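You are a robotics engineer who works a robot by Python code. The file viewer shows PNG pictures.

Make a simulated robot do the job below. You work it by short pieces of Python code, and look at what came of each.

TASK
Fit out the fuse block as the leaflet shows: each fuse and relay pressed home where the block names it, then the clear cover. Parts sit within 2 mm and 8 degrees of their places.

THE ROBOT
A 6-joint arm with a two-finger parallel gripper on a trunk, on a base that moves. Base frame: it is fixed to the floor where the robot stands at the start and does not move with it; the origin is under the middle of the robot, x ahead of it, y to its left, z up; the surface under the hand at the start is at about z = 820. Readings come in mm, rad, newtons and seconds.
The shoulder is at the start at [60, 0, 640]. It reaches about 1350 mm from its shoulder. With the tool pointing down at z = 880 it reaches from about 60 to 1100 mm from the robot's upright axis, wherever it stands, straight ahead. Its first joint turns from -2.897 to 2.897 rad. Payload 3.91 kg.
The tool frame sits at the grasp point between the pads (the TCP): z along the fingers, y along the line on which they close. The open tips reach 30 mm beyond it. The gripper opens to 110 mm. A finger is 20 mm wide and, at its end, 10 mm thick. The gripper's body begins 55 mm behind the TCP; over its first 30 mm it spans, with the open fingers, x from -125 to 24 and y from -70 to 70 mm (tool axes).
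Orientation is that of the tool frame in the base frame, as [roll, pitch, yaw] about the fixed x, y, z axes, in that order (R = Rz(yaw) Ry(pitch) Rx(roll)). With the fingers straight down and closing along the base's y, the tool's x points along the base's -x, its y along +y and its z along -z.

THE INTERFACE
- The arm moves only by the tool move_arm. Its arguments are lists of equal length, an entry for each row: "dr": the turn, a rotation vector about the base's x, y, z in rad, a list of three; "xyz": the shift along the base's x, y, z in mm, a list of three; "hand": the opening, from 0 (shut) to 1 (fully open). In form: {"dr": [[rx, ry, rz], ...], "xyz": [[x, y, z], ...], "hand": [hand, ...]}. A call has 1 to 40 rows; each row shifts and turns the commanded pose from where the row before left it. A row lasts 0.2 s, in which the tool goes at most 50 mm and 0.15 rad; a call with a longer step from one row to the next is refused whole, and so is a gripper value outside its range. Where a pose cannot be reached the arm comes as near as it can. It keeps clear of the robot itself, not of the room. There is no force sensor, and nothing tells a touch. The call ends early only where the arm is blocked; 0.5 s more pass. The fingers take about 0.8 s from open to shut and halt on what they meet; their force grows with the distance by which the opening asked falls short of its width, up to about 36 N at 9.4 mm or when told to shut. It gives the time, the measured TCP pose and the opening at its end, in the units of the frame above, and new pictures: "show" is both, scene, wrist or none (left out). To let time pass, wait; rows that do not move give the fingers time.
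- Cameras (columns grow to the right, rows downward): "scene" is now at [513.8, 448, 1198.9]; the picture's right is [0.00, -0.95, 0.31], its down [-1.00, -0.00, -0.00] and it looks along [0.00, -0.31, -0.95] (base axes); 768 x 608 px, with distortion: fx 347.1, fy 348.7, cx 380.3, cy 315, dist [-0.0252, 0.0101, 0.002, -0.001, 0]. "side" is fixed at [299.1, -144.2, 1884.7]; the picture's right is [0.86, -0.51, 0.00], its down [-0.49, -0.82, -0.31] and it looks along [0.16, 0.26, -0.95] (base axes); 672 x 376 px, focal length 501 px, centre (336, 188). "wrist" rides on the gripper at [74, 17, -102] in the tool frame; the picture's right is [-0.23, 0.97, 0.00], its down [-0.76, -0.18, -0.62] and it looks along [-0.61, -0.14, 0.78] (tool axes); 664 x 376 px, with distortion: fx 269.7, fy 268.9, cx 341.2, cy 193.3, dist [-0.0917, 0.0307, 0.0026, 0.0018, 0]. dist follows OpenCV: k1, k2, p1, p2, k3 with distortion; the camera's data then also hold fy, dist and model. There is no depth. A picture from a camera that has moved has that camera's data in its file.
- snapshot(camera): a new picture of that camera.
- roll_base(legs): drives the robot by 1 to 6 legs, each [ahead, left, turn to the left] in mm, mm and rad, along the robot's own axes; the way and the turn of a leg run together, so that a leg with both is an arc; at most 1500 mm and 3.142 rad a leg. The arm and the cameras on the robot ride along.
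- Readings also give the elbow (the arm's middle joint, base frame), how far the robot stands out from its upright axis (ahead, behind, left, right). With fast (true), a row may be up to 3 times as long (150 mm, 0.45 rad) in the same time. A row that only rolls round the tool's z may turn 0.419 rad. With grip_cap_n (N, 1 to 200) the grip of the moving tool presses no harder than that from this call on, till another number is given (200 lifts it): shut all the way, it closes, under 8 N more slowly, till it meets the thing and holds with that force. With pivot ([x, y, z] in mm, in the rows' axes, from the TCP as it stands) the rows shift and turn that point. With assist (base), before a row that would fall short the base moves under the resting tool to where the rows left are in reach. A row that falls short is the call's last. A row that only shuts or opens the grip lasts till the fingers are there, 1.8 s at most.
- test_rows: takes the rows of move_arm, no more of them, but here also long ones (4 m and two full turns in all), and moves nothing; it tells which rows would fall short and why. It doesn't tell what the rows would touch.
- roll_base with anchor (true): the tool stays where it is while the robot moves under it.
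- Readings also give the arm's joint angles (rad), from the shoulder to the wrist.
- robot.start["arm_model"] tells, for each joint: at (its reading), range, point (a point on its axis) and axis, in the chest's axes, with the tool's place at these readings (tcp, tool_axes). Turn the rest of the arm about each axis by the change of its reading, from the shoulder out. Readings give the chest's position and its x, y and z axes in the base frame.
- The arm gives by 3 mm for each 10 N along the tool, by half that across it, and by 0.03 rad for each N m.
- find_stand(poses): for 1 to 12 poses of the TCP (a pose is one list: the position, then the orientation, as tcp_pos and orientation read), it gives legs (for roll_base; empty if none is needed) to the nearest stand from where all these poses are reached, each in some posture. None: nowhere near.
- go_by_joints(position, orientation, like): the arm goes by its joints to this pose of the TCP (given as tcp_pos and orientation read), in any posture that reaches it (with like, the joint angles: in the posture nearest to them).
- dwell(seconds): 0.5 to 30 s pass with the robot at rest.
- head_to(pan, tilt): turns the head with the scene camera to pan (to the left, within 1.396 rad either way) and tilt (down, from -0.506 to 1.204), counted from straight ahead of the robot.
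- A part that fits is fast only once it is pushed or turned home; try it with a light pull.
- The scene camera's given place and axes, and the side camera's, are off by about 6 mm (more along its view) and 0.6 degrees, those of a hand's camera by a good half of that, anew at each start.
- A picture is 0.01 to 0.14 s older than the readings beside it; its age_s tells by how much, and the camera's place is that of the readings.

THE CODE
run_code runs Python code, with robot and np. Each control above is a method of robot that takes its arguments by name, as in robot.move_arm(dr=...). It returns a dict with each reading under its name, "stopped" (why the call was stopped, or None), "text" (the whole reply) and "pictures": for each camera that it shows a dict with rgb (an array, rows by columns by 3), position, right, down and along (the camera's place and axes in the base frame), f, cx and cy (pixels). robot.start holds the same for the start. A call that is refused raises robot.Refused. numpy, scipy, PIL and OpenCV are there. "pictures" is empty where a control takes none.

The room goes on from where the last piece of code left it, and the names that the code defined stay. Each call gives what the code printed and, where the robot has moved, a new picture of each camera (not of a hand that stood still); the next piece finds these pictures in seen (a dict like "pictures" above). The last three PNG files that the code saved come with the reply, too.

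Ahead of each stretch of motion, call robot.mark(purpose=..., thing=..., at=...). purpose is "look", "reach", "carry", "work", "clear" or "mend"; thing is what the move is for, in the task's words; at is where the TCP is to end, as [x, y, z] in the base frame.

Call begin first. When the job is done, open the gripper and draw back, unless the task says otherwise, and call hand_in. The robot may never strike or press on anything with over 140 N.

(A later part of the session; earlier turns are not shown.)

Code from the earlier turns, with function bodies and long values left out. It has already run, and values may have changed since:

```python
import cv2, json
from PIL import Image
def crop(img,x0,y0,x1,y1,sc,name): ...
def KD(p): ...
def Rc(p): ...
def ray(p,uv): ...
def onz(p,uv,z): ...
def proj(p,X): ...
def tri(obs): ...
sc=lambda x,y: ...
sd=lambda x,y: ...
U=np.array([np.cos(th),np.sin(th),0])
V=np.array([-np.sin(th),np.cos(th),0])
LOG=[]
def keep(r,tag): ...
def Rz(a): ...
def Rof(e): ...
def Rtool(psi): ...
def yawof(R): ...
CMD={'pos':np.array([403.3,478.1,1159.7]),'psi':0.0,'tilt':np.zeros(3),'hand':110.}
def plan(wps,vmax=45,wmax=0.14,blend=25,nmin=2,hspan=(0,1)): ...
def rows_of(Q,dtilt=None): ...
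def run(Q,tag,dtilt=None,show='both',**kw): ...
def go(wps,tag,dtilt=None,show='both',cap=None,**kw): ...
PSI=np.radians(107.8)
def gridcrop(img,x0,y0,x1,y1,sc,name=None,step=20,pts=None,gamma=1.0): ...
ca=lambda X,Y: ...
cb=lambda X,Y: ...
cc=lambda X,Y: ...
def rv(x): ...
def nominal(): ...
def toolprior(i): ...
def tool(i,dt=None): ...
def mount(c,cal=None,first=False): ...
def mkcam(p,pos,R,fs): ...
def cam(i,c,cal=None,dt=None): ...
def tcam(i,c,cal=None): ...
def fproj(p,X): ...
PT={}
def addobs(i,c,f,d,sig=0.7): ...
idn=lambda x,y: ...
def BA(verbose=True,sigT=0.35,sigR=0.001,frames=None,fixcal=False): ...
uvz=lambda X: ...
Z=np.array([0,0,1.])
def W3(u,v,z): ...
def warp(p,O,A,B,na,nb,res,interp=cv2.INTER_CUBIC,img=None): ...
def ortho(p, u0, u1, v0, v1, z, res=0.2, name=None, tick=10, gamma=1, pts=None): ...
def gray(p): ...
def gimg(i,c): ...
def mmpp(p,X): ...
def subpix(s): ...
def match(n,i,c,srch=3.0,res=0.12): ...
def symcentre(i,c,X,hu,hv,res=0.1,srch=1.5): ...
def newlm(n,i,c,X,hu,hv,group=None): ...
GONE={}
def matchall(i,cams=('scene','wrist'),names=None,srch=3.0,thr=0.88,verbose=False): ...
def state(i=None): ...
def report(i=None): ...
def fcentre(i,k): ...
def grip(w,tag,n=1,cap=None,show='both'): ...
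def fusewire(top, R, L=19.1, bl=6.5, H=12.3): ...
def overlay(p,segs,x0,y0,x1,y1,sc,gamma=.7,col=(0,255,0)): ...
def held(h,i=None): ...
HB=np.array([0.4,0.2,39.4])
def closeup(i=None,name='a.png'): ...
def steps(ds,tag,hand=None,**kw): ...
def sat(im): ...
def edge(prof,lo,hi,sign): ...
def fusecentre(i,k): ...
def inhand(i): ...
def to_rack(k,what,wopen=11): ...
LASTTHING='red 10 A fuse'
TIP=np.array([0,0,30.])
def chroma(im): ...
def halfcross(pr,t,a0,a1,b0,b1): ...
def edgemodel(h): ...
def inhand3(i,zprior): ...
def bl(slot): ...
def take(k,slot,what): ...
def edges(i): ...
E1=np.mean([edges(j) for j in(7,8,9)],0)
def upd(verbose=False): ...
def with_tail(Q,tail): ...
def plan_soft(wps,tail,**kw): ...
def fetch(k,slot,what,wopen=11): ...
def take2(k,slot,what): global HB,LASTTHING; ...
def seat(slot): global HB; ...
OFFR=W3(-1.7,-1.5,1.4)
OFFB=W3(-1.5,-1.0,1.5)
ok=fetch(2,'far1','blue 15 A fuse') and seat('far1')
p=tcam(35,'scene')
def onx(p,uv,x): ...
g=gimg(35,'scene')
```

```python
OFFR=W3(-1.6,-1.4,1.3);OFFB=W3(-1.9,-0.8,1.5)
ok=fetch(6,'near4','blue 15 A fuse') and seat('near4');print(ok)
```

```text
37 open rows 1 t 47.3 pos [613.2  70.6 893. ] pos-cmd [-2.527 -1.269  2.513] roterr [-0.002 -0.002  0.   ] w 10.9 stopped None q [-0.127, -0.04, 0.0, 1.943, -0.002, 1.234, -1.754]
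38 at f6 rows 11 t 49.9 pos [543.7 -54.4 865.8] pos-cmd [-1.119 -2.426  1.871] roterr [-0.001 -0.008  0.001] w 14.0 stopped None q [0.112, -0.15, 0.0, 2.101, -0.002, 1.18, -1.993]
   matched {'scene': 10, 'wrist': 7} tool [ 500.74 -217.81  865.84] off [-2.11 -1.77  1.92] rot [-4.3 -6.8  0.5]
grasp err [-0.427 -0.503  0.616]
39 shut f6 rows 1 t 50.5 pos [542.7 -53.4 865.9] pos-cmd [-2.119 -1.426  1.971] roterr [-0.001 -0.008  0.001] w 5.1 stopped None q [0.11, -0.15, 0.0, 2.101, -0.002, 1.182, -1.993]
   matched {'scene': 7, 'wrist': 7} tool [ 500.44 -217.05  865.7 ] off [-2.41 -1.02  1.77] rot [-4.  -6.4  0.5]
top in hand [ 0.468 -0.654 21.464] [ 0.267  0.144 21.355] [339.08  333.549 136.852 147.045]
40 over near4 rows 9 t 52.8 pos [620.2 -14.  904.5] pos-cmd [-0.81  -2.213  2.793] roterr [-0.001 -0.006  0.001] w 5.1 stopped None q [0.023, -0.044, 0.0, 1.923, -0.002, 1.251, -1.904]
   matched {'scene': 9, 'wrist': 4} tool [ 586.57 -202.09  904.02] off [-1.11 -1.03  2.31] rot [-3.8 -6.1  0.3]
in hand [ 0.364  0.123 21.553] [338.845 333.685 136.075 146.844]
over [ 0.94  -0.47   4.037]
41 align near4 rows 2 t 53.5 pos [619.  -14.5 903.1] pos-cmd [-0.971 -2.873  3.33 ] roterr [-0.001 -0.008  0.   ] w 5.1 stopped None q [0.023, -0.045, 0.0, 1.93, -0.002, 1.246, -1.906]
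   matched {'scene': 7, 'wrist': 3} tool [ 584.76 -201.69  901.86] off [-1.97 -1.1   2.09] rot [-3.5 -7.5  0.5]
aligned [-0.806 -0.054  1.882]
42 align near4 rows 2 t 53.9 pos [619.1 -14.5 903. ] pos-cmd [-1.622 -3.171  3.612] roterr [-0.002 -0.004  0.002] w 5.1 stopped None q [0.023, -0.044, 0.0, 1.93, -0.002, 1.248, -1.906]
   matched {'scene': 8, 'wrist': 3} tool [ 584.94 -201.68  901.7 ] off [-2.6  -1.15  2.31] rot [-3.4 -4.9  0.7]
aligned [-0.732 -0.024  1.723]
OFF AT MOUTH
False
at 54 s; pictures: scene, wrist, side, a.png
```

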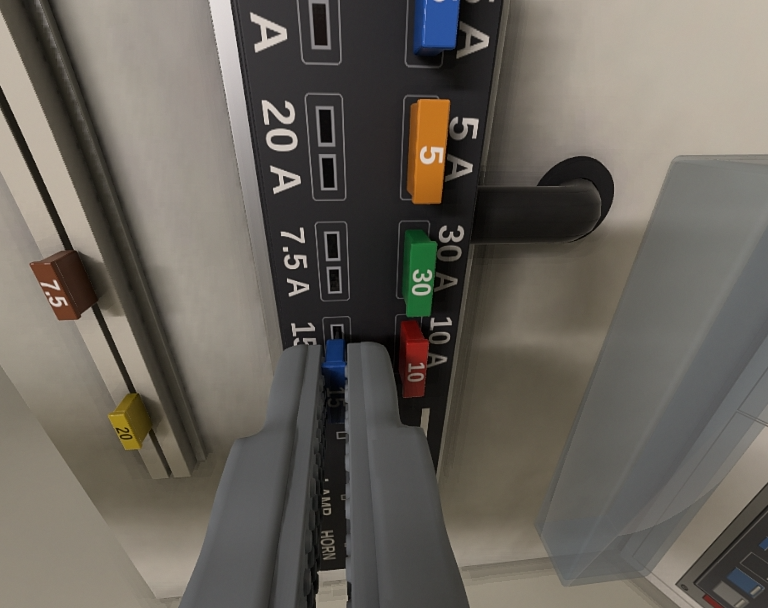

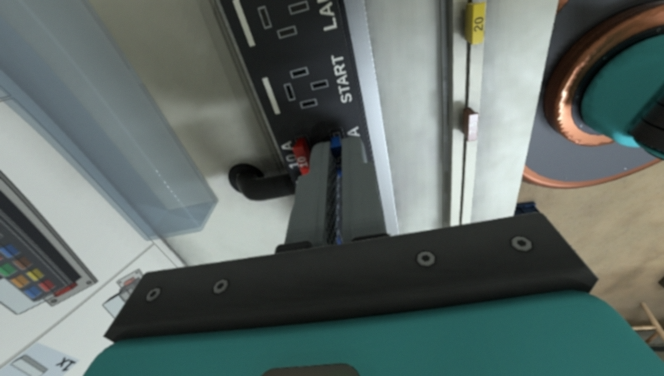

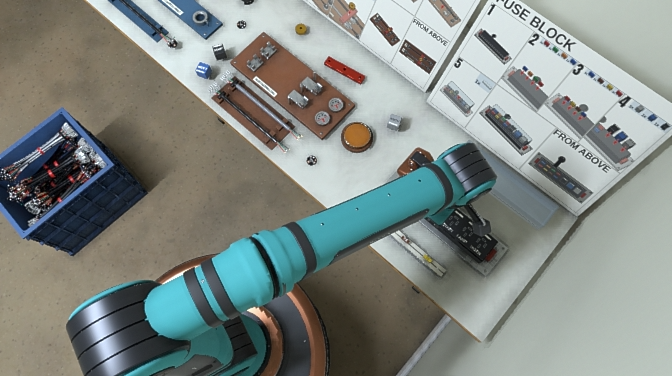

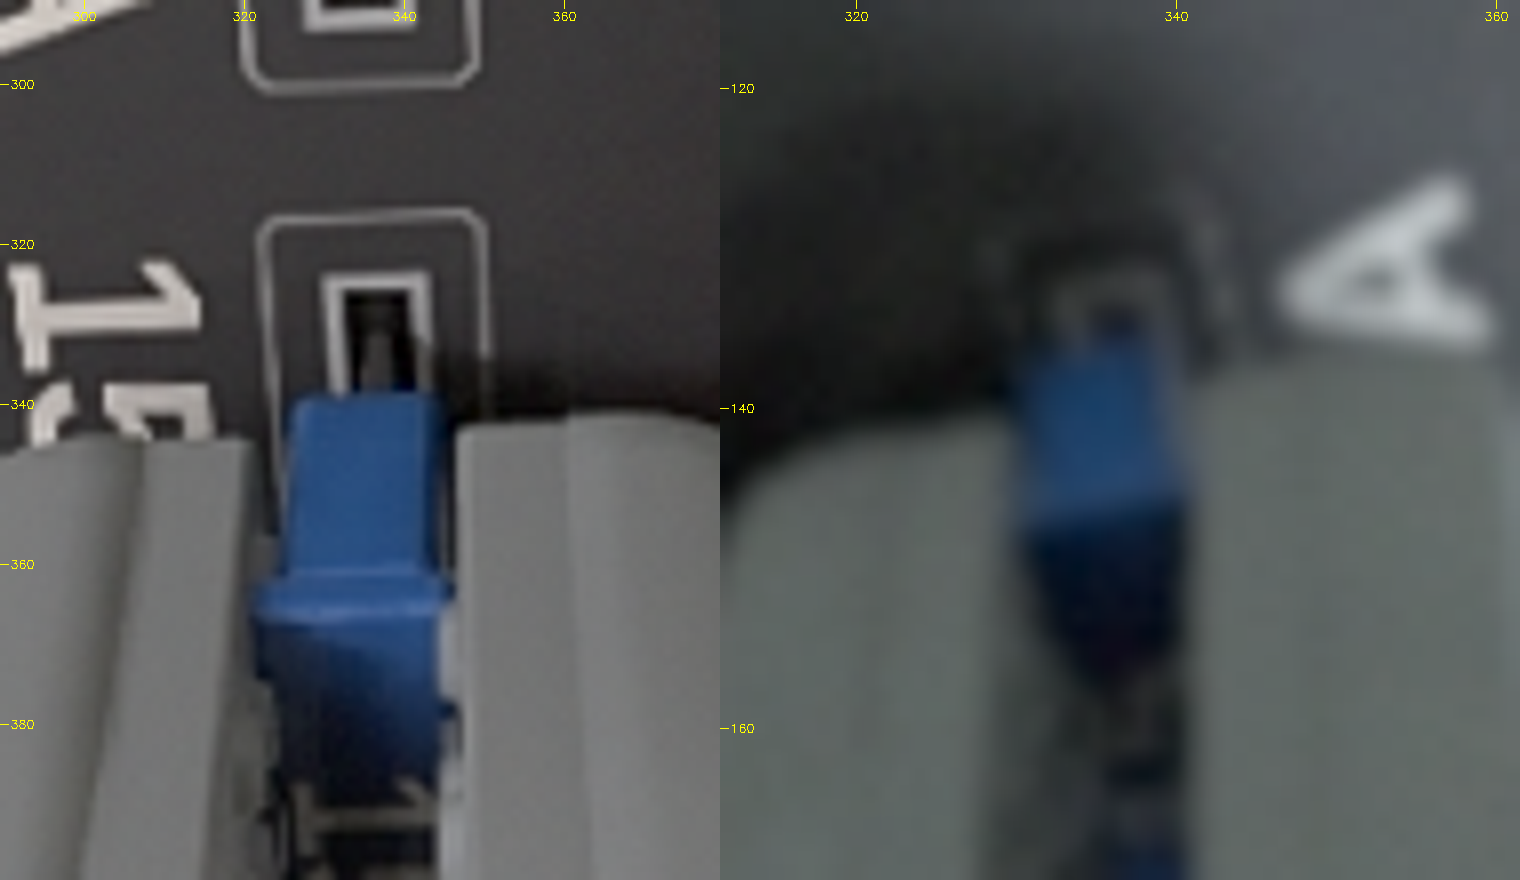

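```python
for j in(40,41,42): print(j,*inhand3(j,21.46))
Image.fromarray(np.hstack([gridcrop(LOG[j]['pics']['scene']['rgb'],310,305,360,385,9,gamma=.6) for j in(40,41,42)])).save('a.png')
```

```text
40 [ 0.363  0.123 21.551] [338.845 333.685 136.075 146.844]
41 [ 0.397 -0.096 21.461] [339.16  334.501 136.285 146.987]
42 [ 0.382 -0.115 21.457] [339.122 334.569 136.4   146.958]
at 54 s; pictures: a.png
```

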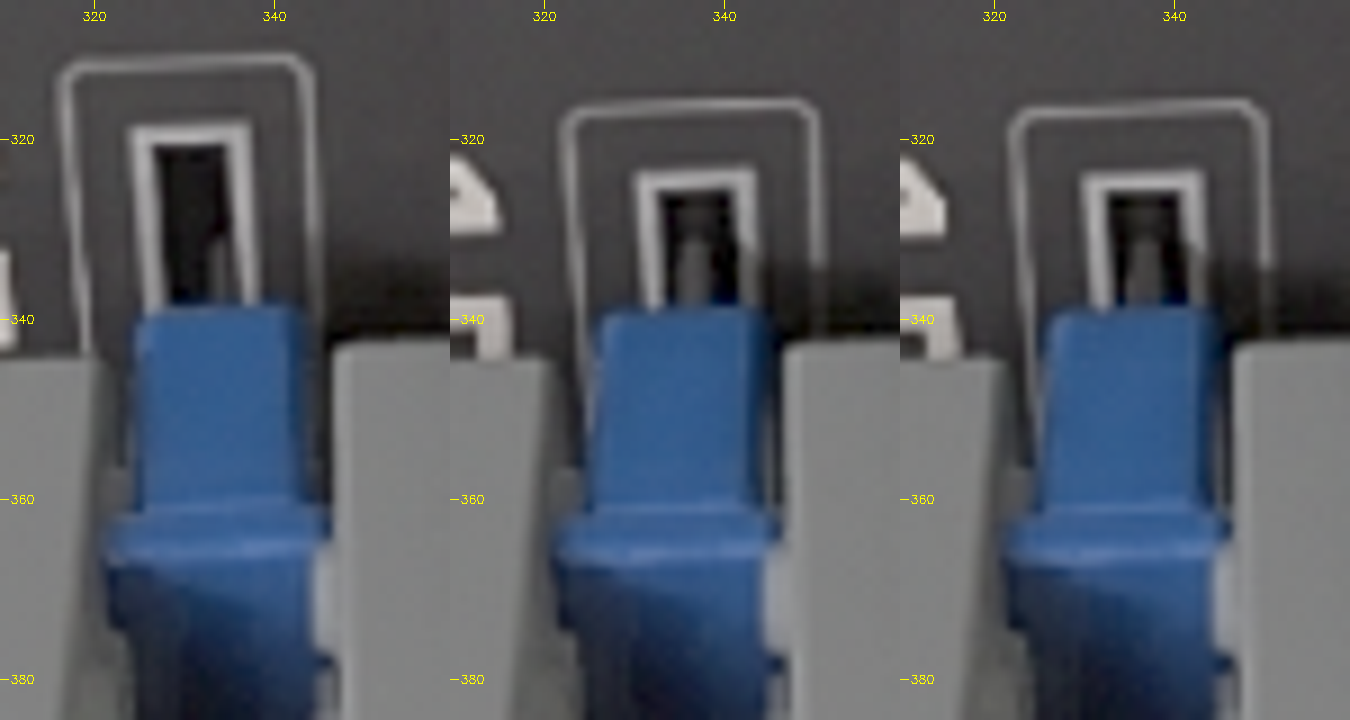

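```python
def press(slot,er,freez,lat):
    rest=er[2]+6.3+11.3
    prof=np.array([1.2,2,3,3.5,3.5,3.5,2.]);ds=[(0,0,-x) for x in prof/prof.sum()*rest];ds[0]=(lat[0],lat[1],ds[0][2])
    steps(ds,'press '+slot);GONE[slot]=len(LOG)-2;upd()
    h,E=inhand3(len(LOG)-1,HB[2]-18.5);er=bl(slot);give=state()[2][2]-freez
    print('pressed',er,'give',round(give,1),'in hand',h,E);closeup()
    if er[2]>-5.9 or abs(h[2]-(HB[2]-18.5))>0.8: print('NOT HOME?');return False
    steps([(0,0,give*.55),(0,0,give*.45)],'unload '+slot,show='none');return True
ok=press('near4',bl('near4'),1.9,(0.7,0))
```

```text
43 press near4 rows 7 t 55.6 pos [618.2 -13.5 893.1] pos-cmd [-3.188 -2.385 13.035] roterr [-0.002 -0.004  0.002] w 5.1 stopped None q [0.023, -0.037, 0.0, 1.939, -0.002, 1.232, -1.904]
   matched {'scene': 7, 'wrist': 4} tool [ 585.3  -201.47  893.37] off [-2.95 -0.93 13.3 ] rot [-3.4 -4.6  0.3]
pressed [-0.381  0.19  -6.605] give 11.4 in hand [ 0.303  0.048 21.318] [339.327 333.904 136.777 147.321]
44 unload near4 rows 2 t 56.3 pos [618.5 -13.5 893.2] pos-cmd [-2.888 -2.385  1.734] roterr [-0.004  0.002  0.001] w 5.1 stopped None q [0.023, -0.037, 0.0, 1.937, -0.002, 1.239, -1.904]
at 56 s; pictures: scene, wrist, side, a.png
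```

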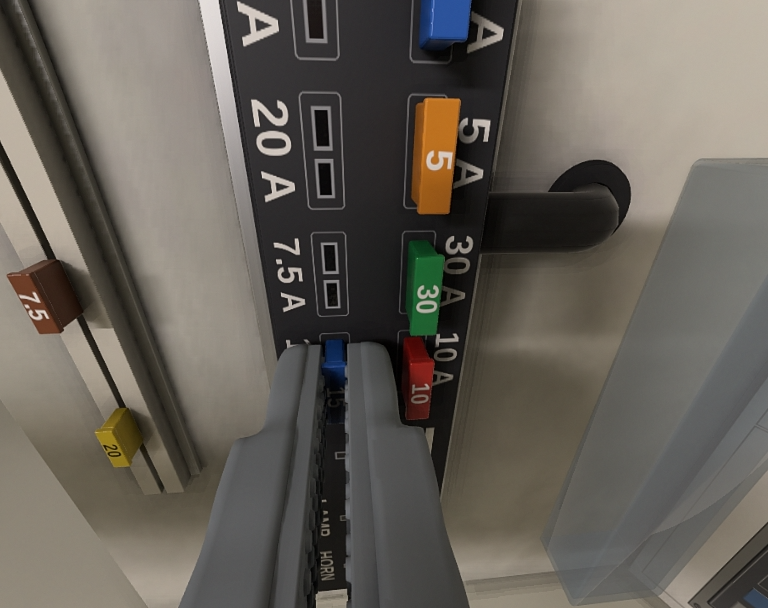

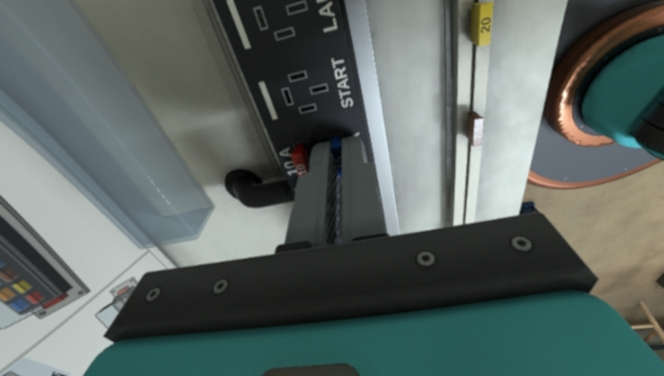

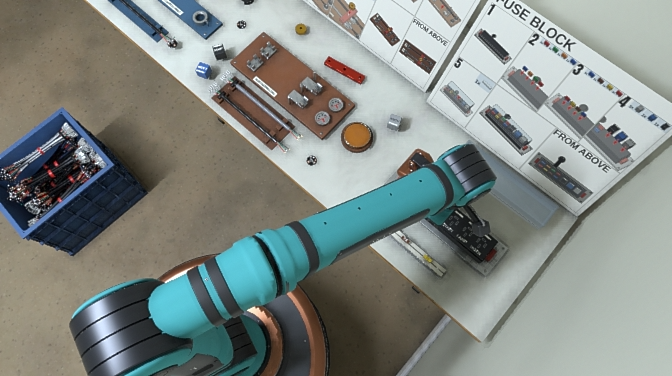

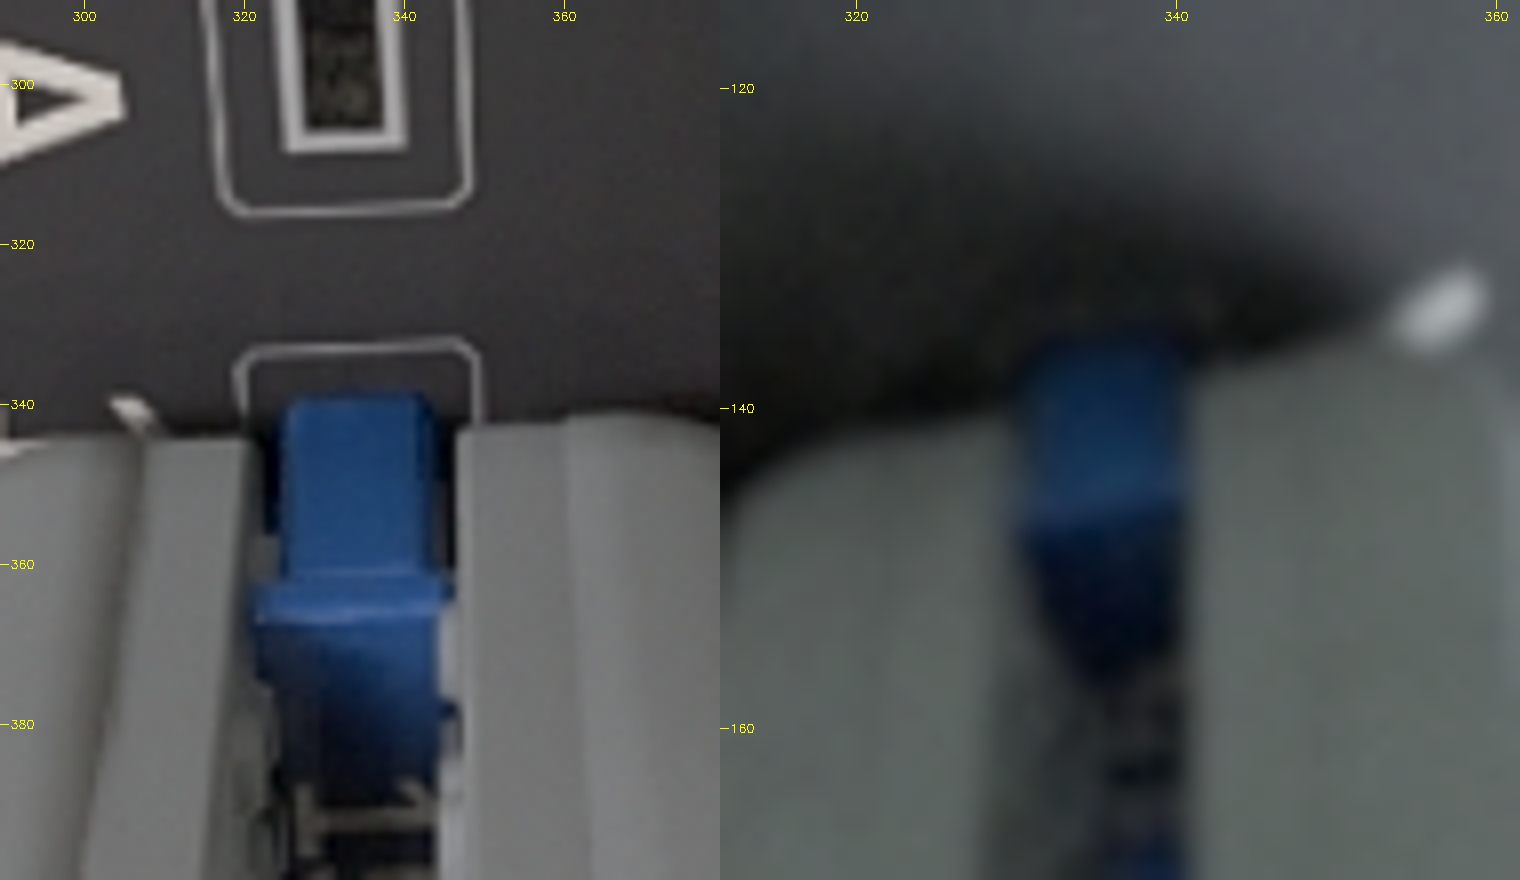

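```python
def seat(slot):
    global HB
    i=len(LOG)-1;h,E=inhand3(i,HB[2]-18.5);HB=h+[0,0,18.5];print('in hand',h,E)
    if abs(h[1]-0.25)>0.6 or abs(h[0])>2.5 or np.isnan(E[:2]).any(): print('ODD GRIP');closeup();return False
    er=bl(slot);print('over',er);freez=state()[2][2]
    robot.mark(purpose='work',thing=LASTTHING,at=[round(x) for x in PT[slot]+Z*33])
    good=lambda er,m:(-0.45-m<=er[0]<=0.9+m) and abs(er[1]+0.1)<=0.45+m
    if not good(er,0):
        if abs(er[0])>2.5 or abs(er[1])>2.5 or er[2]<2.2: print('FAR OFF');closeup();return False
        dz=min(0,2.7-er[2]);du=0.35-er[0];dv=-0.1-er[1]
        steps([(du*.7,dv*.7,dz*.5),(du*.3,dv*.3,dz*.5)],'align '+slot);upd();er=bl(slot);print('aligned',er);freez=state()[2][2]
        if not good(er,0.3): print('OFF AT MOUTH');closeup();return False
    return press(slot,er,freez,((0.3-er[0])*.5,(-0.1-er[1])*.5))
OFFB=W3(-1.8,-0.8,1.4)
ok=fetch(5,'near3','brown 7.5 A fuse',wopen=8.8) and seat('near3');print(ok)
```

```text
45 open rows 1 t 57.3 pos [619.9 -14.8 893.7] pos-cmd [-1.488 -3.685  2.234] roterr [ 0.001 -0.003 -0.001] w 8.3 stopped None q [0.024, -0.038, 0.0, 1.939, 0.0, 1.236, -1.906]
46 at f5 rows 10 t 59.7 pos [532.6 -23.8 866.2] pos-cmd [-2.846 -0.277  2.236] roterr [ 0.001 -0.002  0.001] w 14.2 stopped None q [0.052, -0.169, 0.0, 2.119, 0.002, 1.185, -1.937]
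   matched {'scene': 6, 'wrist': 8} tool [ 500.39 -186.58  865.99] off [-2.24 -0.5   2.03] rot [-0.2 -5.4  0.9]
grasp err [-0.595  0.896  0.731]
47 shut f5 rows 1 t 60.5 pos [533.  -23.3 866.2] pos-cmd [-2.446  0.223  2.236] roterr [ 0.001 -0.002  0.001] w 5.3 stopped None q [0.052, -0.169, 0.0, 2.119, 0.002, 1.185, -1.936]
   matched {'scene': 4, 'wrist': 8} tool [ 500.89 -186.27  866.05] off [-1.73 -0.19  2.09] rot [-0.3 -3.7  1.1]
top in hand [ 1.376 -0.013 21.773] [ 0.921  0.012 21.476] [340.968 334.171 135.836 146.095]
48 over near3 rows 9 t 62.6 pos [611.2  13.2 904.5] pos-cmd [-1.159 -1.299  2.393] roterr [ 0.001 -0.002  0.001] w 5.3 stopped None q [-0.023, -0.059, 0.0, 1.939, 0.002, 1.253, -1.861]
   matched {'scene': 12, 'wrist': 2} tool [ 585.29 -174.25  904.14] off [-2.19 -0.86  2.03] rot [-0.5 -4.3  1. ]
in hand [ 0.94   0.007 21.665] [340.514 334.228 134.931 146.276]
over [-0.23  -0.096  4.041]
49 press near3 rows 7 t 64.3 pos [611.2  13.7 893.6] pos-cmd [-1.411 -0.878 13.134] roterr [-0.    -0.009  0.002] w 5.3 stopped None q [-0.024, -0.051, 0.0, 1.953, 0.0, 1.232, -1.859]
   matched {'scene': 6, 'wrist': 2} tool [ 585.41 -173.72  893.76] off [-2.33 -0.32 13.29] rot [-1.4 -7.   0.2]
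pressed [-0.011  0.4   -6.336] give 11.3 in hand [ 1.063  0.159 21.785] [340.508 333.717 132.71  147.281]
50 unload near3 rows 2 t 65.0 pos [611.5  13.6 893.7] pos-cmd [-1.111 -0.978  1.968] roterr [-0.     0.001  0.   ] w 5.3 stopped None q [-0.024, -0.051, 0.0, 1.951, 0.002, 1.241, -1.859]
True
at 65 s; pictures: scene, wrist, side, a.png
```

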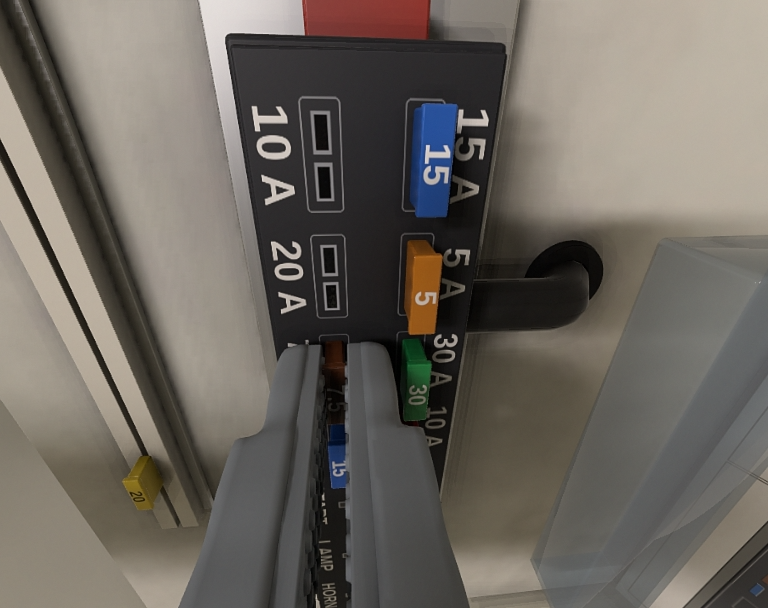

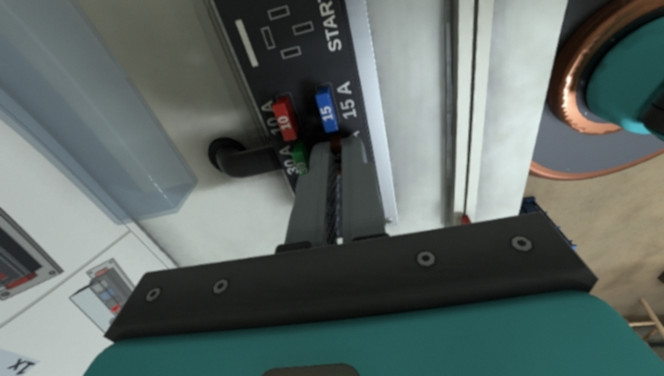

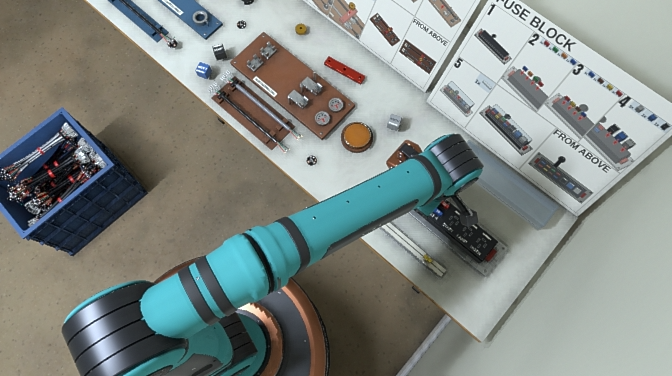

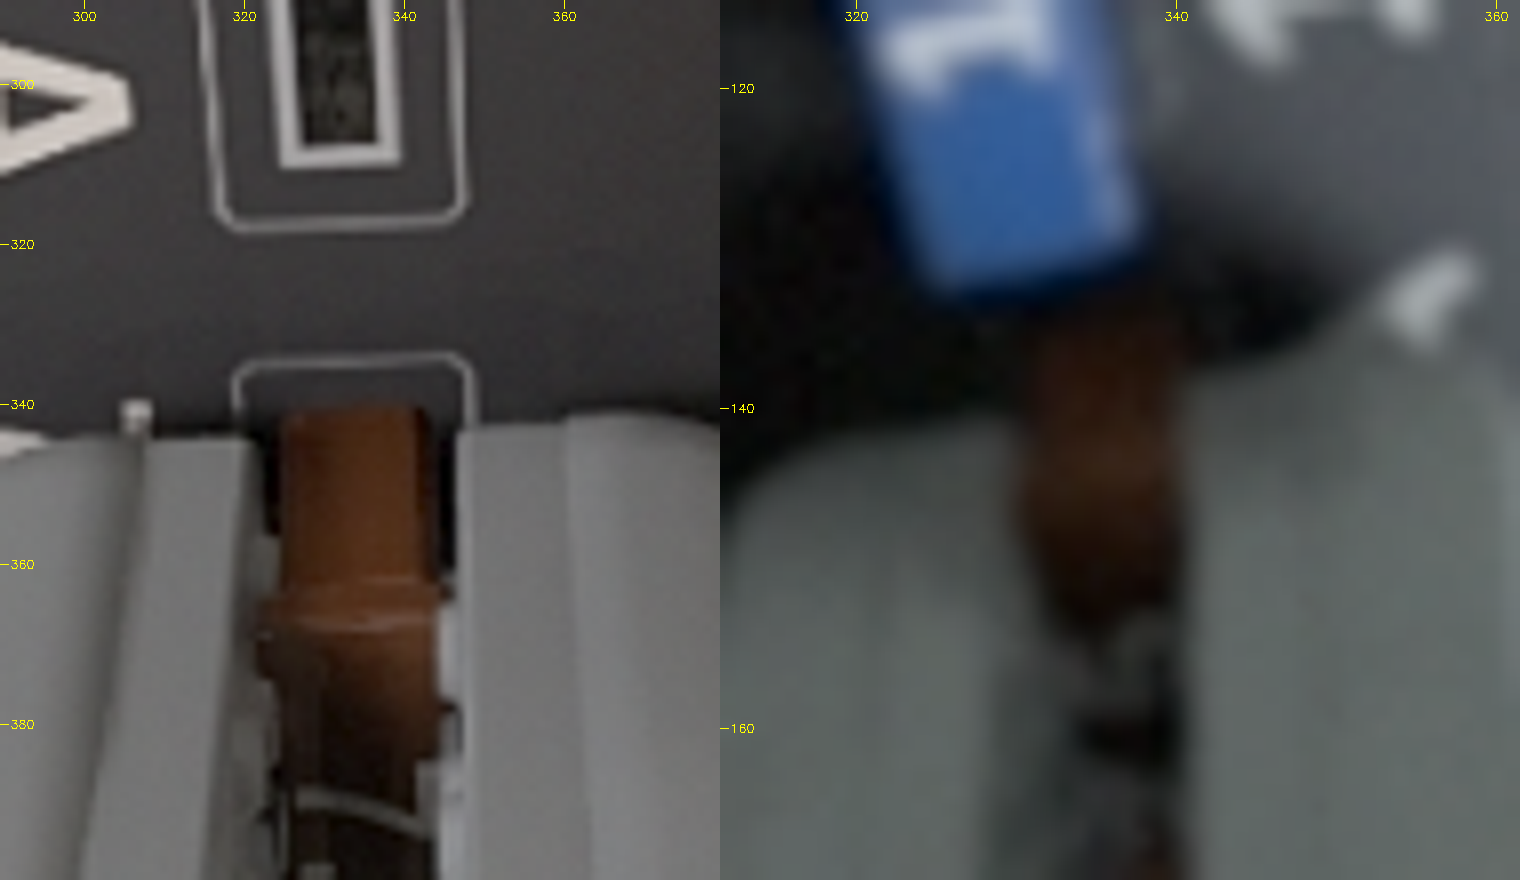

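```python
newlm('Tfar1',49,'scene',PT['far1']+Z*12.4,2.8,7);newlm('Tfar2',43,'scene',PT['far2']+Z*12.4,2.8,7);newlm('Tfar3',43,'scene',PT['far3']+Z*12.4,2.8,7);newlm('Tfar4',43,'scene',PT['far4']+Z*12.4,2.8,7)
for n,j0 in(('Tfar4',15),('Tfar3',23),('Tfar2',32),('Tfar1',38)):
    for j in range(j0,len(LOG)): matchall(j,names=[n],thr=.88,srch=2)
# better references for the relay end of the block
for k in(1,2,3): 
    n=f'name{k}';newlm(n+'b',15,'scene',PT[n],4,13,'block')
for j in(4,5,7,8,16,17,38,39,40,41,42,43,46,47,48,49): matchall(j,names=['name1b','name2b','name3b'],thr=.88,srch=2)
SD=BA(verbose=False)
for k in(1,2,3,4): print(k,uvz(PT[f'Tfar{k}']-PT[f'far{k}']),SD[f'Tfar{k}'])
ok=fetch(7,'near2','yellow 20 A fuse',wopen=8.8) and seat('near2');print(ok)
```

```text
1 [-0.15   0.054 12.941] [0.581 0.186 2.203]
2 [ 0.02  -0.019 12.274] [0.169 0.179 0.475]
3 [-0.    -0.04  12.341] [0.161 0.181 0.425]
4 [ 0.016 -0.13  12.3  ] [0.177 0.208 0.445]
51 open rows 1 t 65.7 pos [610.9  13.6 894. ] pos-cmd [-1.711 -0.978  2.268] roterr [ 0.005 -0.004  0.   ] w 8.0 stopped None q [-0.023, -0.052, 0.0, 1.953, 0.003, 1.232, -1.861]
52 at f7 rows 10 t 68.2 pos [552.3 -82.5 867. ] pos-cmd [-1.548 -2.073  2.992] roterr [ 0.003 -0.005  0.003] w 14.0 stopped None q [0.169, -0.127, 0.0, 2.08, 0.005, 1.182, -2.054]
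   matched {'scene': 9, 'wrist': 11} tool [ 500.17 -247.84  865.91] off [-2.58 -1.95  1.9 ] rot [ 2.1 -5.3  0.4]
grasp err [-0.939 -0.49   0.598]
53 shut f7 rows 1 t 68.7 pos [552.2 -82.9 866.9] pos-cmd [-1.648 -2.473  2.892] roterr [ 0.005 -0.004  0.003] w 5.1 stopped None q [0.169, -0.127, 0.0, 2.08, 0.005, 1.183, -2.054]
   matched {'scene': 9, 'wrist': 11} tool [ 500.03 -248.17  865.8 ] off [-2.72 -2.29  1.79] rot [ 2.9 -4.6  0.6]
top in hand [-0.678 -1.042 21.409] [ 0.069 -0.332 21.258] [338.608 335.296 137.455 147.683]
54 over near2 rows 10 t 71.2 pos [602.4  36.2 902.7] pos-cmd [-1.912 -3.304  0.9  ] roterr [ 0.    -0.004  0.001] w 5.0 stopped None q [-0.07, -0.068, 0.0, 1.951, 0.0, 1.251, -1.812]
   matched {'scene': 13, 'wrist': 5} tool [ 585.81 -148.24  902.89] off [-1.65 -1.11  1.09] rot [-0.2 -3.6 -0.3]
in hand [ 0.096 -0.296 21.382] [338.362 335.184 136.856 147.724]
over [ 0.594 -0.343  3.013]
55 press near2 rows 7 t 72.9 pos [602.6  39.  892.7] pos-cmd [-1.535 -0.575 11.513] roterr [ 0.001 -0.007  0.   ] w 5.0 stopped None q [-0.07, -0.065, 0.0, 1.967, 0.002, 1.229, -1.812]
   matched {'scene': 11, 'wrist': 5} tool [ 585.08 -147.76  893.2 ] off [-2.23 -0.76 12.01] rot [-0.6 -7.8 -0.6]
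pressed [ 0.033  0.109 -6.672] give 10.9 in hand [-0.238  0.017 20.882] [338.687 333.847 139.15  147.988]
56 unload near2 rows 2 t 73.5 pos [602.8  39.  892.8] pos-cmd [-1.335 -0.575  0.689] roterr [ 0.002  0.    -0.001] w 5.0 stopped None q [-0.07, -0.065, 0.0, 1.965, 0.002, 1.236, -1.812]
True
at 74 s; pictures: scene, wrist, side, a.png
```

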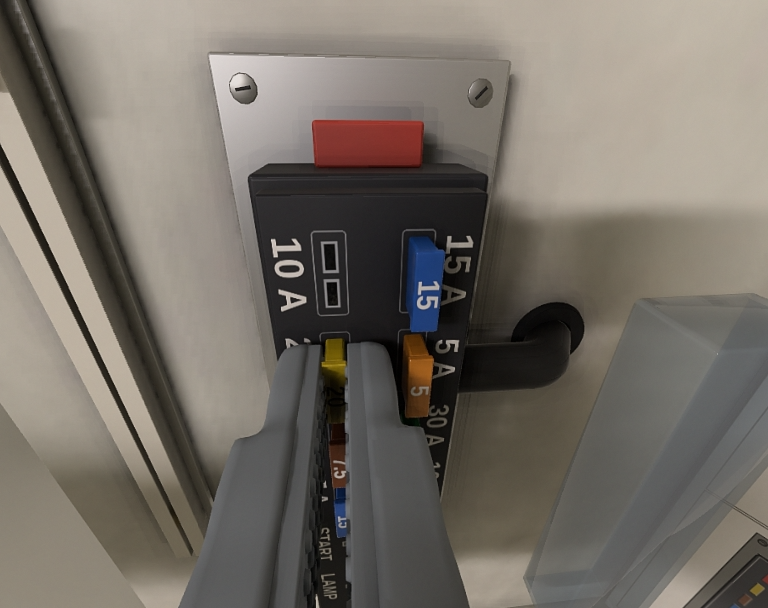

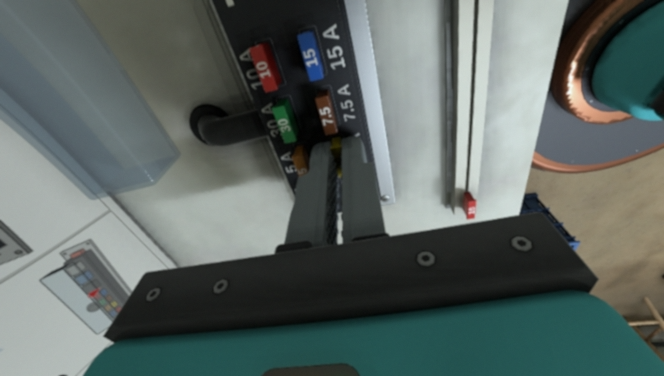

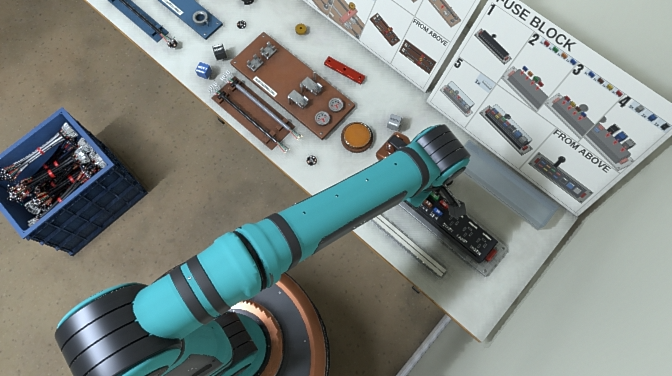

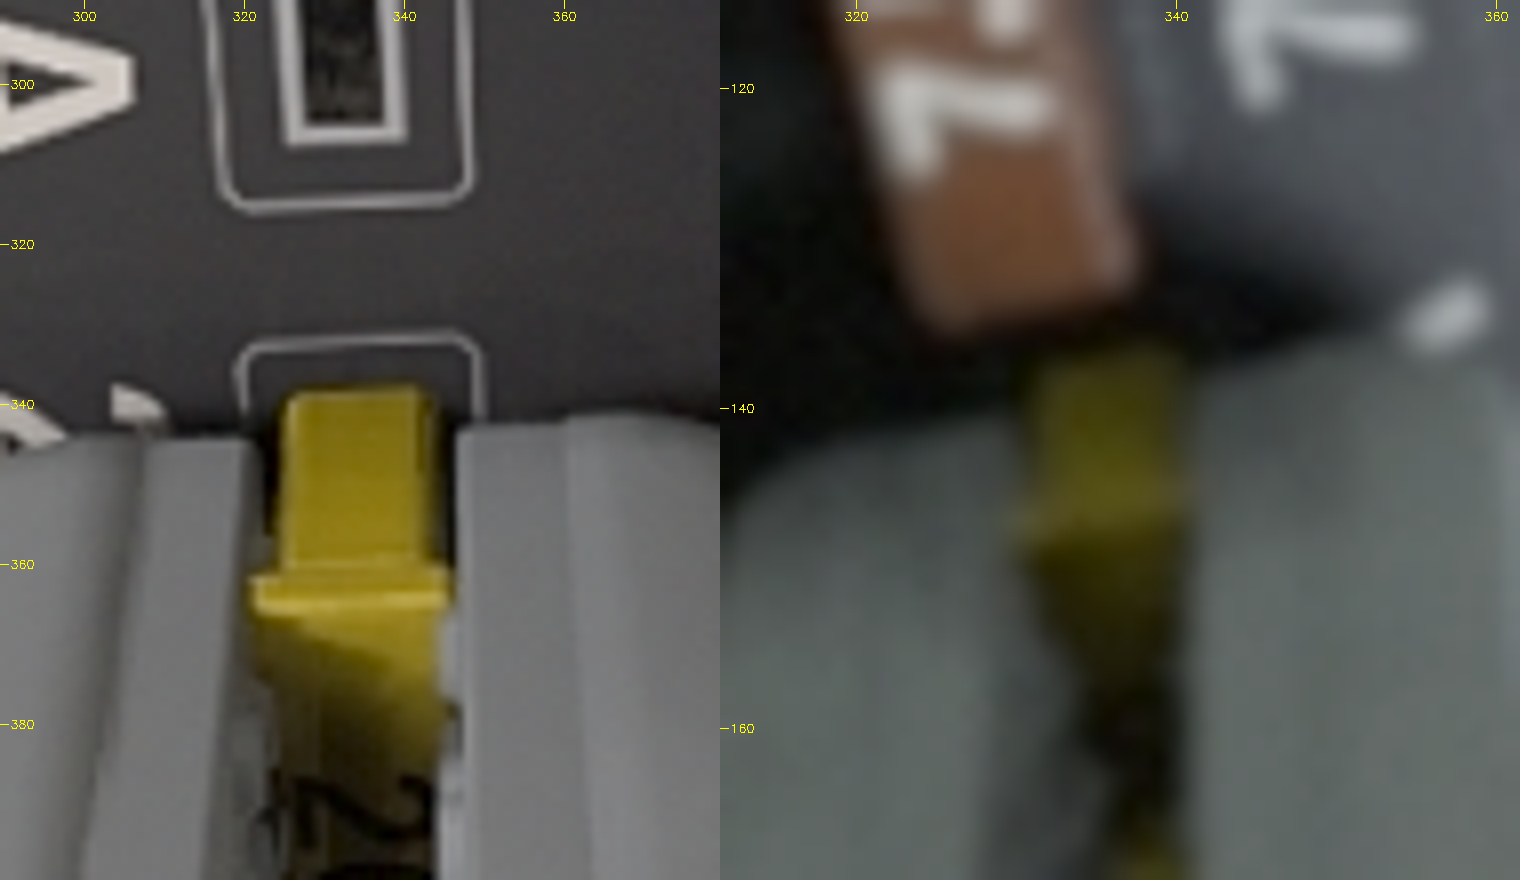

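```python
OFFR=W3(-2.2,-1.3,1.5)
ok=fetch(1,'near1','red 10 A fuse',wopen=8.8) and seat('near1');print(ok)
```

```text
57 open rows 1 t 74.2 pos [602.7  38.7 892.4] pos-cmd [-1.435 -0.875  0.289] roterr [ 0.002  0.    -0.001] w 8.1 stopped None q [-0.07, -0.065, 0.0, 1.967, 0.002, 1.236, -1.813]
58 at f1 rows 10 t 76.7 pos [499.   88.8 865.6] pos-cmd [-0.684 -1.592  1.838] roterr [-0.001 -0.003  0.   ] w 14.0 stopped None q [-0.201, -0.216, 0.0, 2.162, -0.002, 1.19, -1.679]
   matched {'scene': 4, 'wrist': 8} tool [501.18 -67.61 864.71] off [-2.22 -0.92  0.94] rot [-2.9 -3.  -1.2]
grasp err [-0.046  0.293 -0.555]
59 shut f1 rows 1 t 77.2 pos [498.9  88.7 865.5] pos-cmd [-0.784 -1.692  1.738] roterr [-0.001 -0.003  0.   ] w 4.9 stopped None q [-0.201, -0.215, 0.0, 2.162, -0.002, 1.192, -1.679]
   matched {'scene': 3, 'wrist': 7} tool [501.11 -67.74 864.54] off [-2.29 -1.05  0.78] rot [-2.8 -2.2 -1.1]
top in hand [ 0.394 -0.104 20.213] [-0.059  0.032 20.201] [340.393 333.807 138.385 148.55 ]
60 over near1 rows 9 t 79.4 pos [594.9  62.5 902.9] pos-cmd [-1.198 -2.605  2.257] roterr [-0.001 -0.003  0.   ] w 4.9 stopped None q [-0.117, -0.077, 0.0, 1.96, -0.002, 1.253, -1.763]
   matched {'scene': 13, 'wrist': 3} tool [ 585.92 -122.38  902.76] off [-1.55 -2.15  2.11] rot [-2.6 -1.8 -0.7]
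in hand [-0.033  0.027 20.393] [339.951 333.868 137.707 148.483]
over [ 0.291 -1.476  3.835]
61 align near1 rows 2 t 79.9 pos [594.4  63.4 902. ] pos-cmd [-1.334 -3.033  2.492] roterr [-0.001 -0.003  0.   ] w 4.9 stopped None q [-0.119, -0.077, 0.0, 1.963, -0.002, 1.251, -1.761]
   matched {'scene': 13, 'wrist': 4} tool [ 585.71 -121.48  901.67] off [-1.82 -2.62  2.16] rot [-2.4 -1.8 -0.9]
aligned [ 0.082 -0.56   2.755]
62 press near1 rows 7 t 81.6 pos [594.3  64.7 892.9] pos-cmd [-1.467 -1.985 13.747] roterr [-0.004 -0.008  0.   ] w 4.9 stopped None q [-0.122, -0.072, 0.0, 1.977, -0.005, 1.227, -1.756]
   matched {'scene': 9, 'wrist': 4} tool [ 585.34 -120.08  892.3 ] off [-2.3  -1.45 13.15] rot [-6.3 -6.4 -1.4]
pressed [-0.113  0.686 -6.607] give 11.0 in hand [ 0.735  0.236 21.222] [340.229 333.374 132.044 148.761]
NOT HOME?
False
at 82 s; pictures: scene, wrist, side, a.png
```

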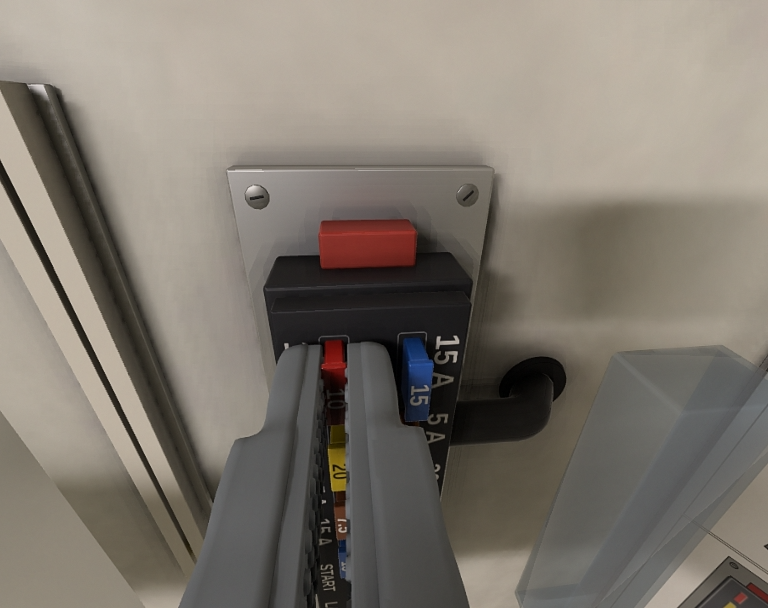

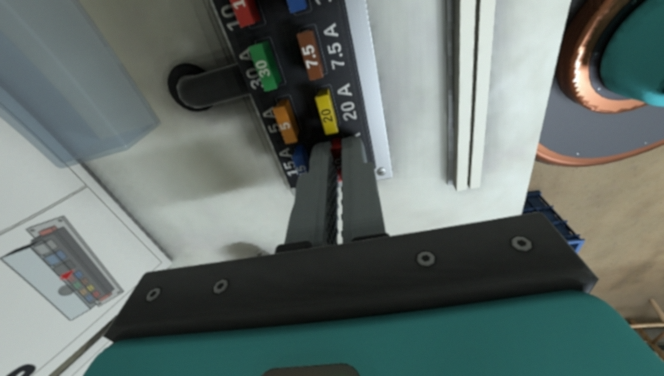

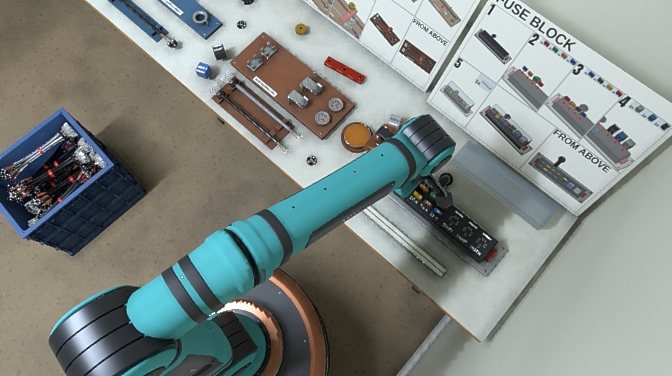

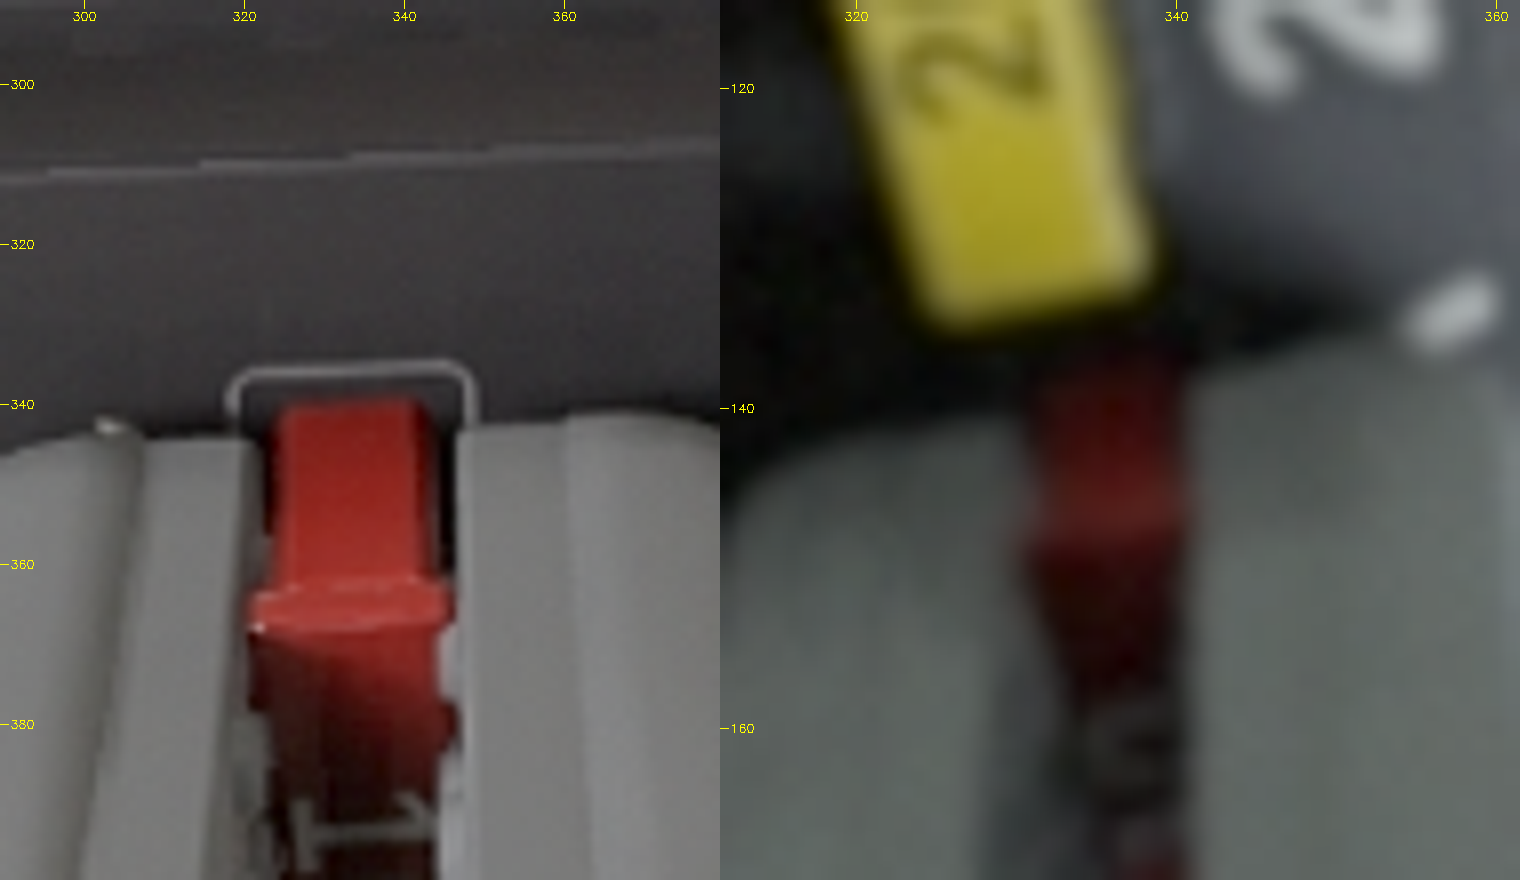

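```python
steps([(0,-0.3,6),(0,-0.3,5)],'unload near1',show='none')
sa=lambda X,Y:(50+X/7-.5,400+Y/7-.5)
sb=lambda X,Y:(420+X/10-.5,160+Y/10-.5)
print('horn',tri([(cam(0,'scene'),sb(515,325)),(cam(2,'scene'),(571,46)),(cam(0,'side'),(395,119.5))]))
print('start',tri([(cam(0,'scene'),sa(312,357)),(cam(1,'scene'),(227.5,196)),(cam(0,'wrist'),(414,36))]))
print('lamp',tri([(cam(0,'scene'),sa(562,782)),(cam(1,'scene'),(261,250))]))
def orthoXY(p,c,half,res,gamma=.8):
    n=int(2*half/res)+1;im,_=warp(p,np.array(c,float),-V,-U,n,n,res);im=np.ascontiguousarray((255*(im/255.)**gamma).astype(np.uint8))
    for d in range(-int(half//10)*10,int(half)+1,10):
        j=int(round(n//2+d/res));cv2.line(im,(j,0),(j,8),(255,255,0),1);cv2.line(im,(0,j),(8,j),(255,255,0),1)
    cv2.drawMarker(im,(n//2,n//2),(0,255,0),cv2.MARKER_CROSS,11,1);return im
XH=tri([(cam(0,'scene'),sb(515,325)),(cam(2,'scene'),(571,46)),(cam(0,'side'),(395,119.5))])[0]
XS=onz(cam(0,'scene'),sa(312,357),XH[2]);XL=onz(cam(0,'scene'),sa(562,782),XH[2])
print(uvz(XH),uvz(XS),uvz(XL))
rowsI=[np.hstack([orthoXY(cam(*a),X,32,.2) for a in fr]) for X,fr in((XH,[(0,'scene'),(2,'scene'),(0,'side')]),(XS,[(0,'scene'),(1,'scene'),(0,'side')]),(XL,[(0,'scene'),(1,'scene'),(0,'side')]))]
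Image.fromarray(np.vstack(rowsI)).save('a.png')
```

```text
63 unload near1 rows 2 t 82.2 pos [594.6  64.6 893. ] pos-cmd [-1.351 -1.514  2.847] roterr [-0.002 -0.    -0.001] w 4.9 stopped None q [-0.12, -0.072, 0.0, 1.976, -0.002, 1.236, -1.759]
horn (array([661.848, 214.565, 853.853]), [array([ 0.4, -0.5]), array([-0.5, -1.5]), array([-0. ,  0.3])])
start (array([399.034, 581.676, 858.411]), [array([2.7, 0.8]), array([ 1.2, -0.4]), array([2.2, 0.2])])
lamp (array([344.411, 559.826, 855.668]), [array([-1.5, -0.2]), array([1.2, 0.3])])
[695.757   1.969 853.853] [558.335 435.389 853.853] [497.754 427.567 853.853]
at 82 s; pictures: scene, wrist, side, a.png
```

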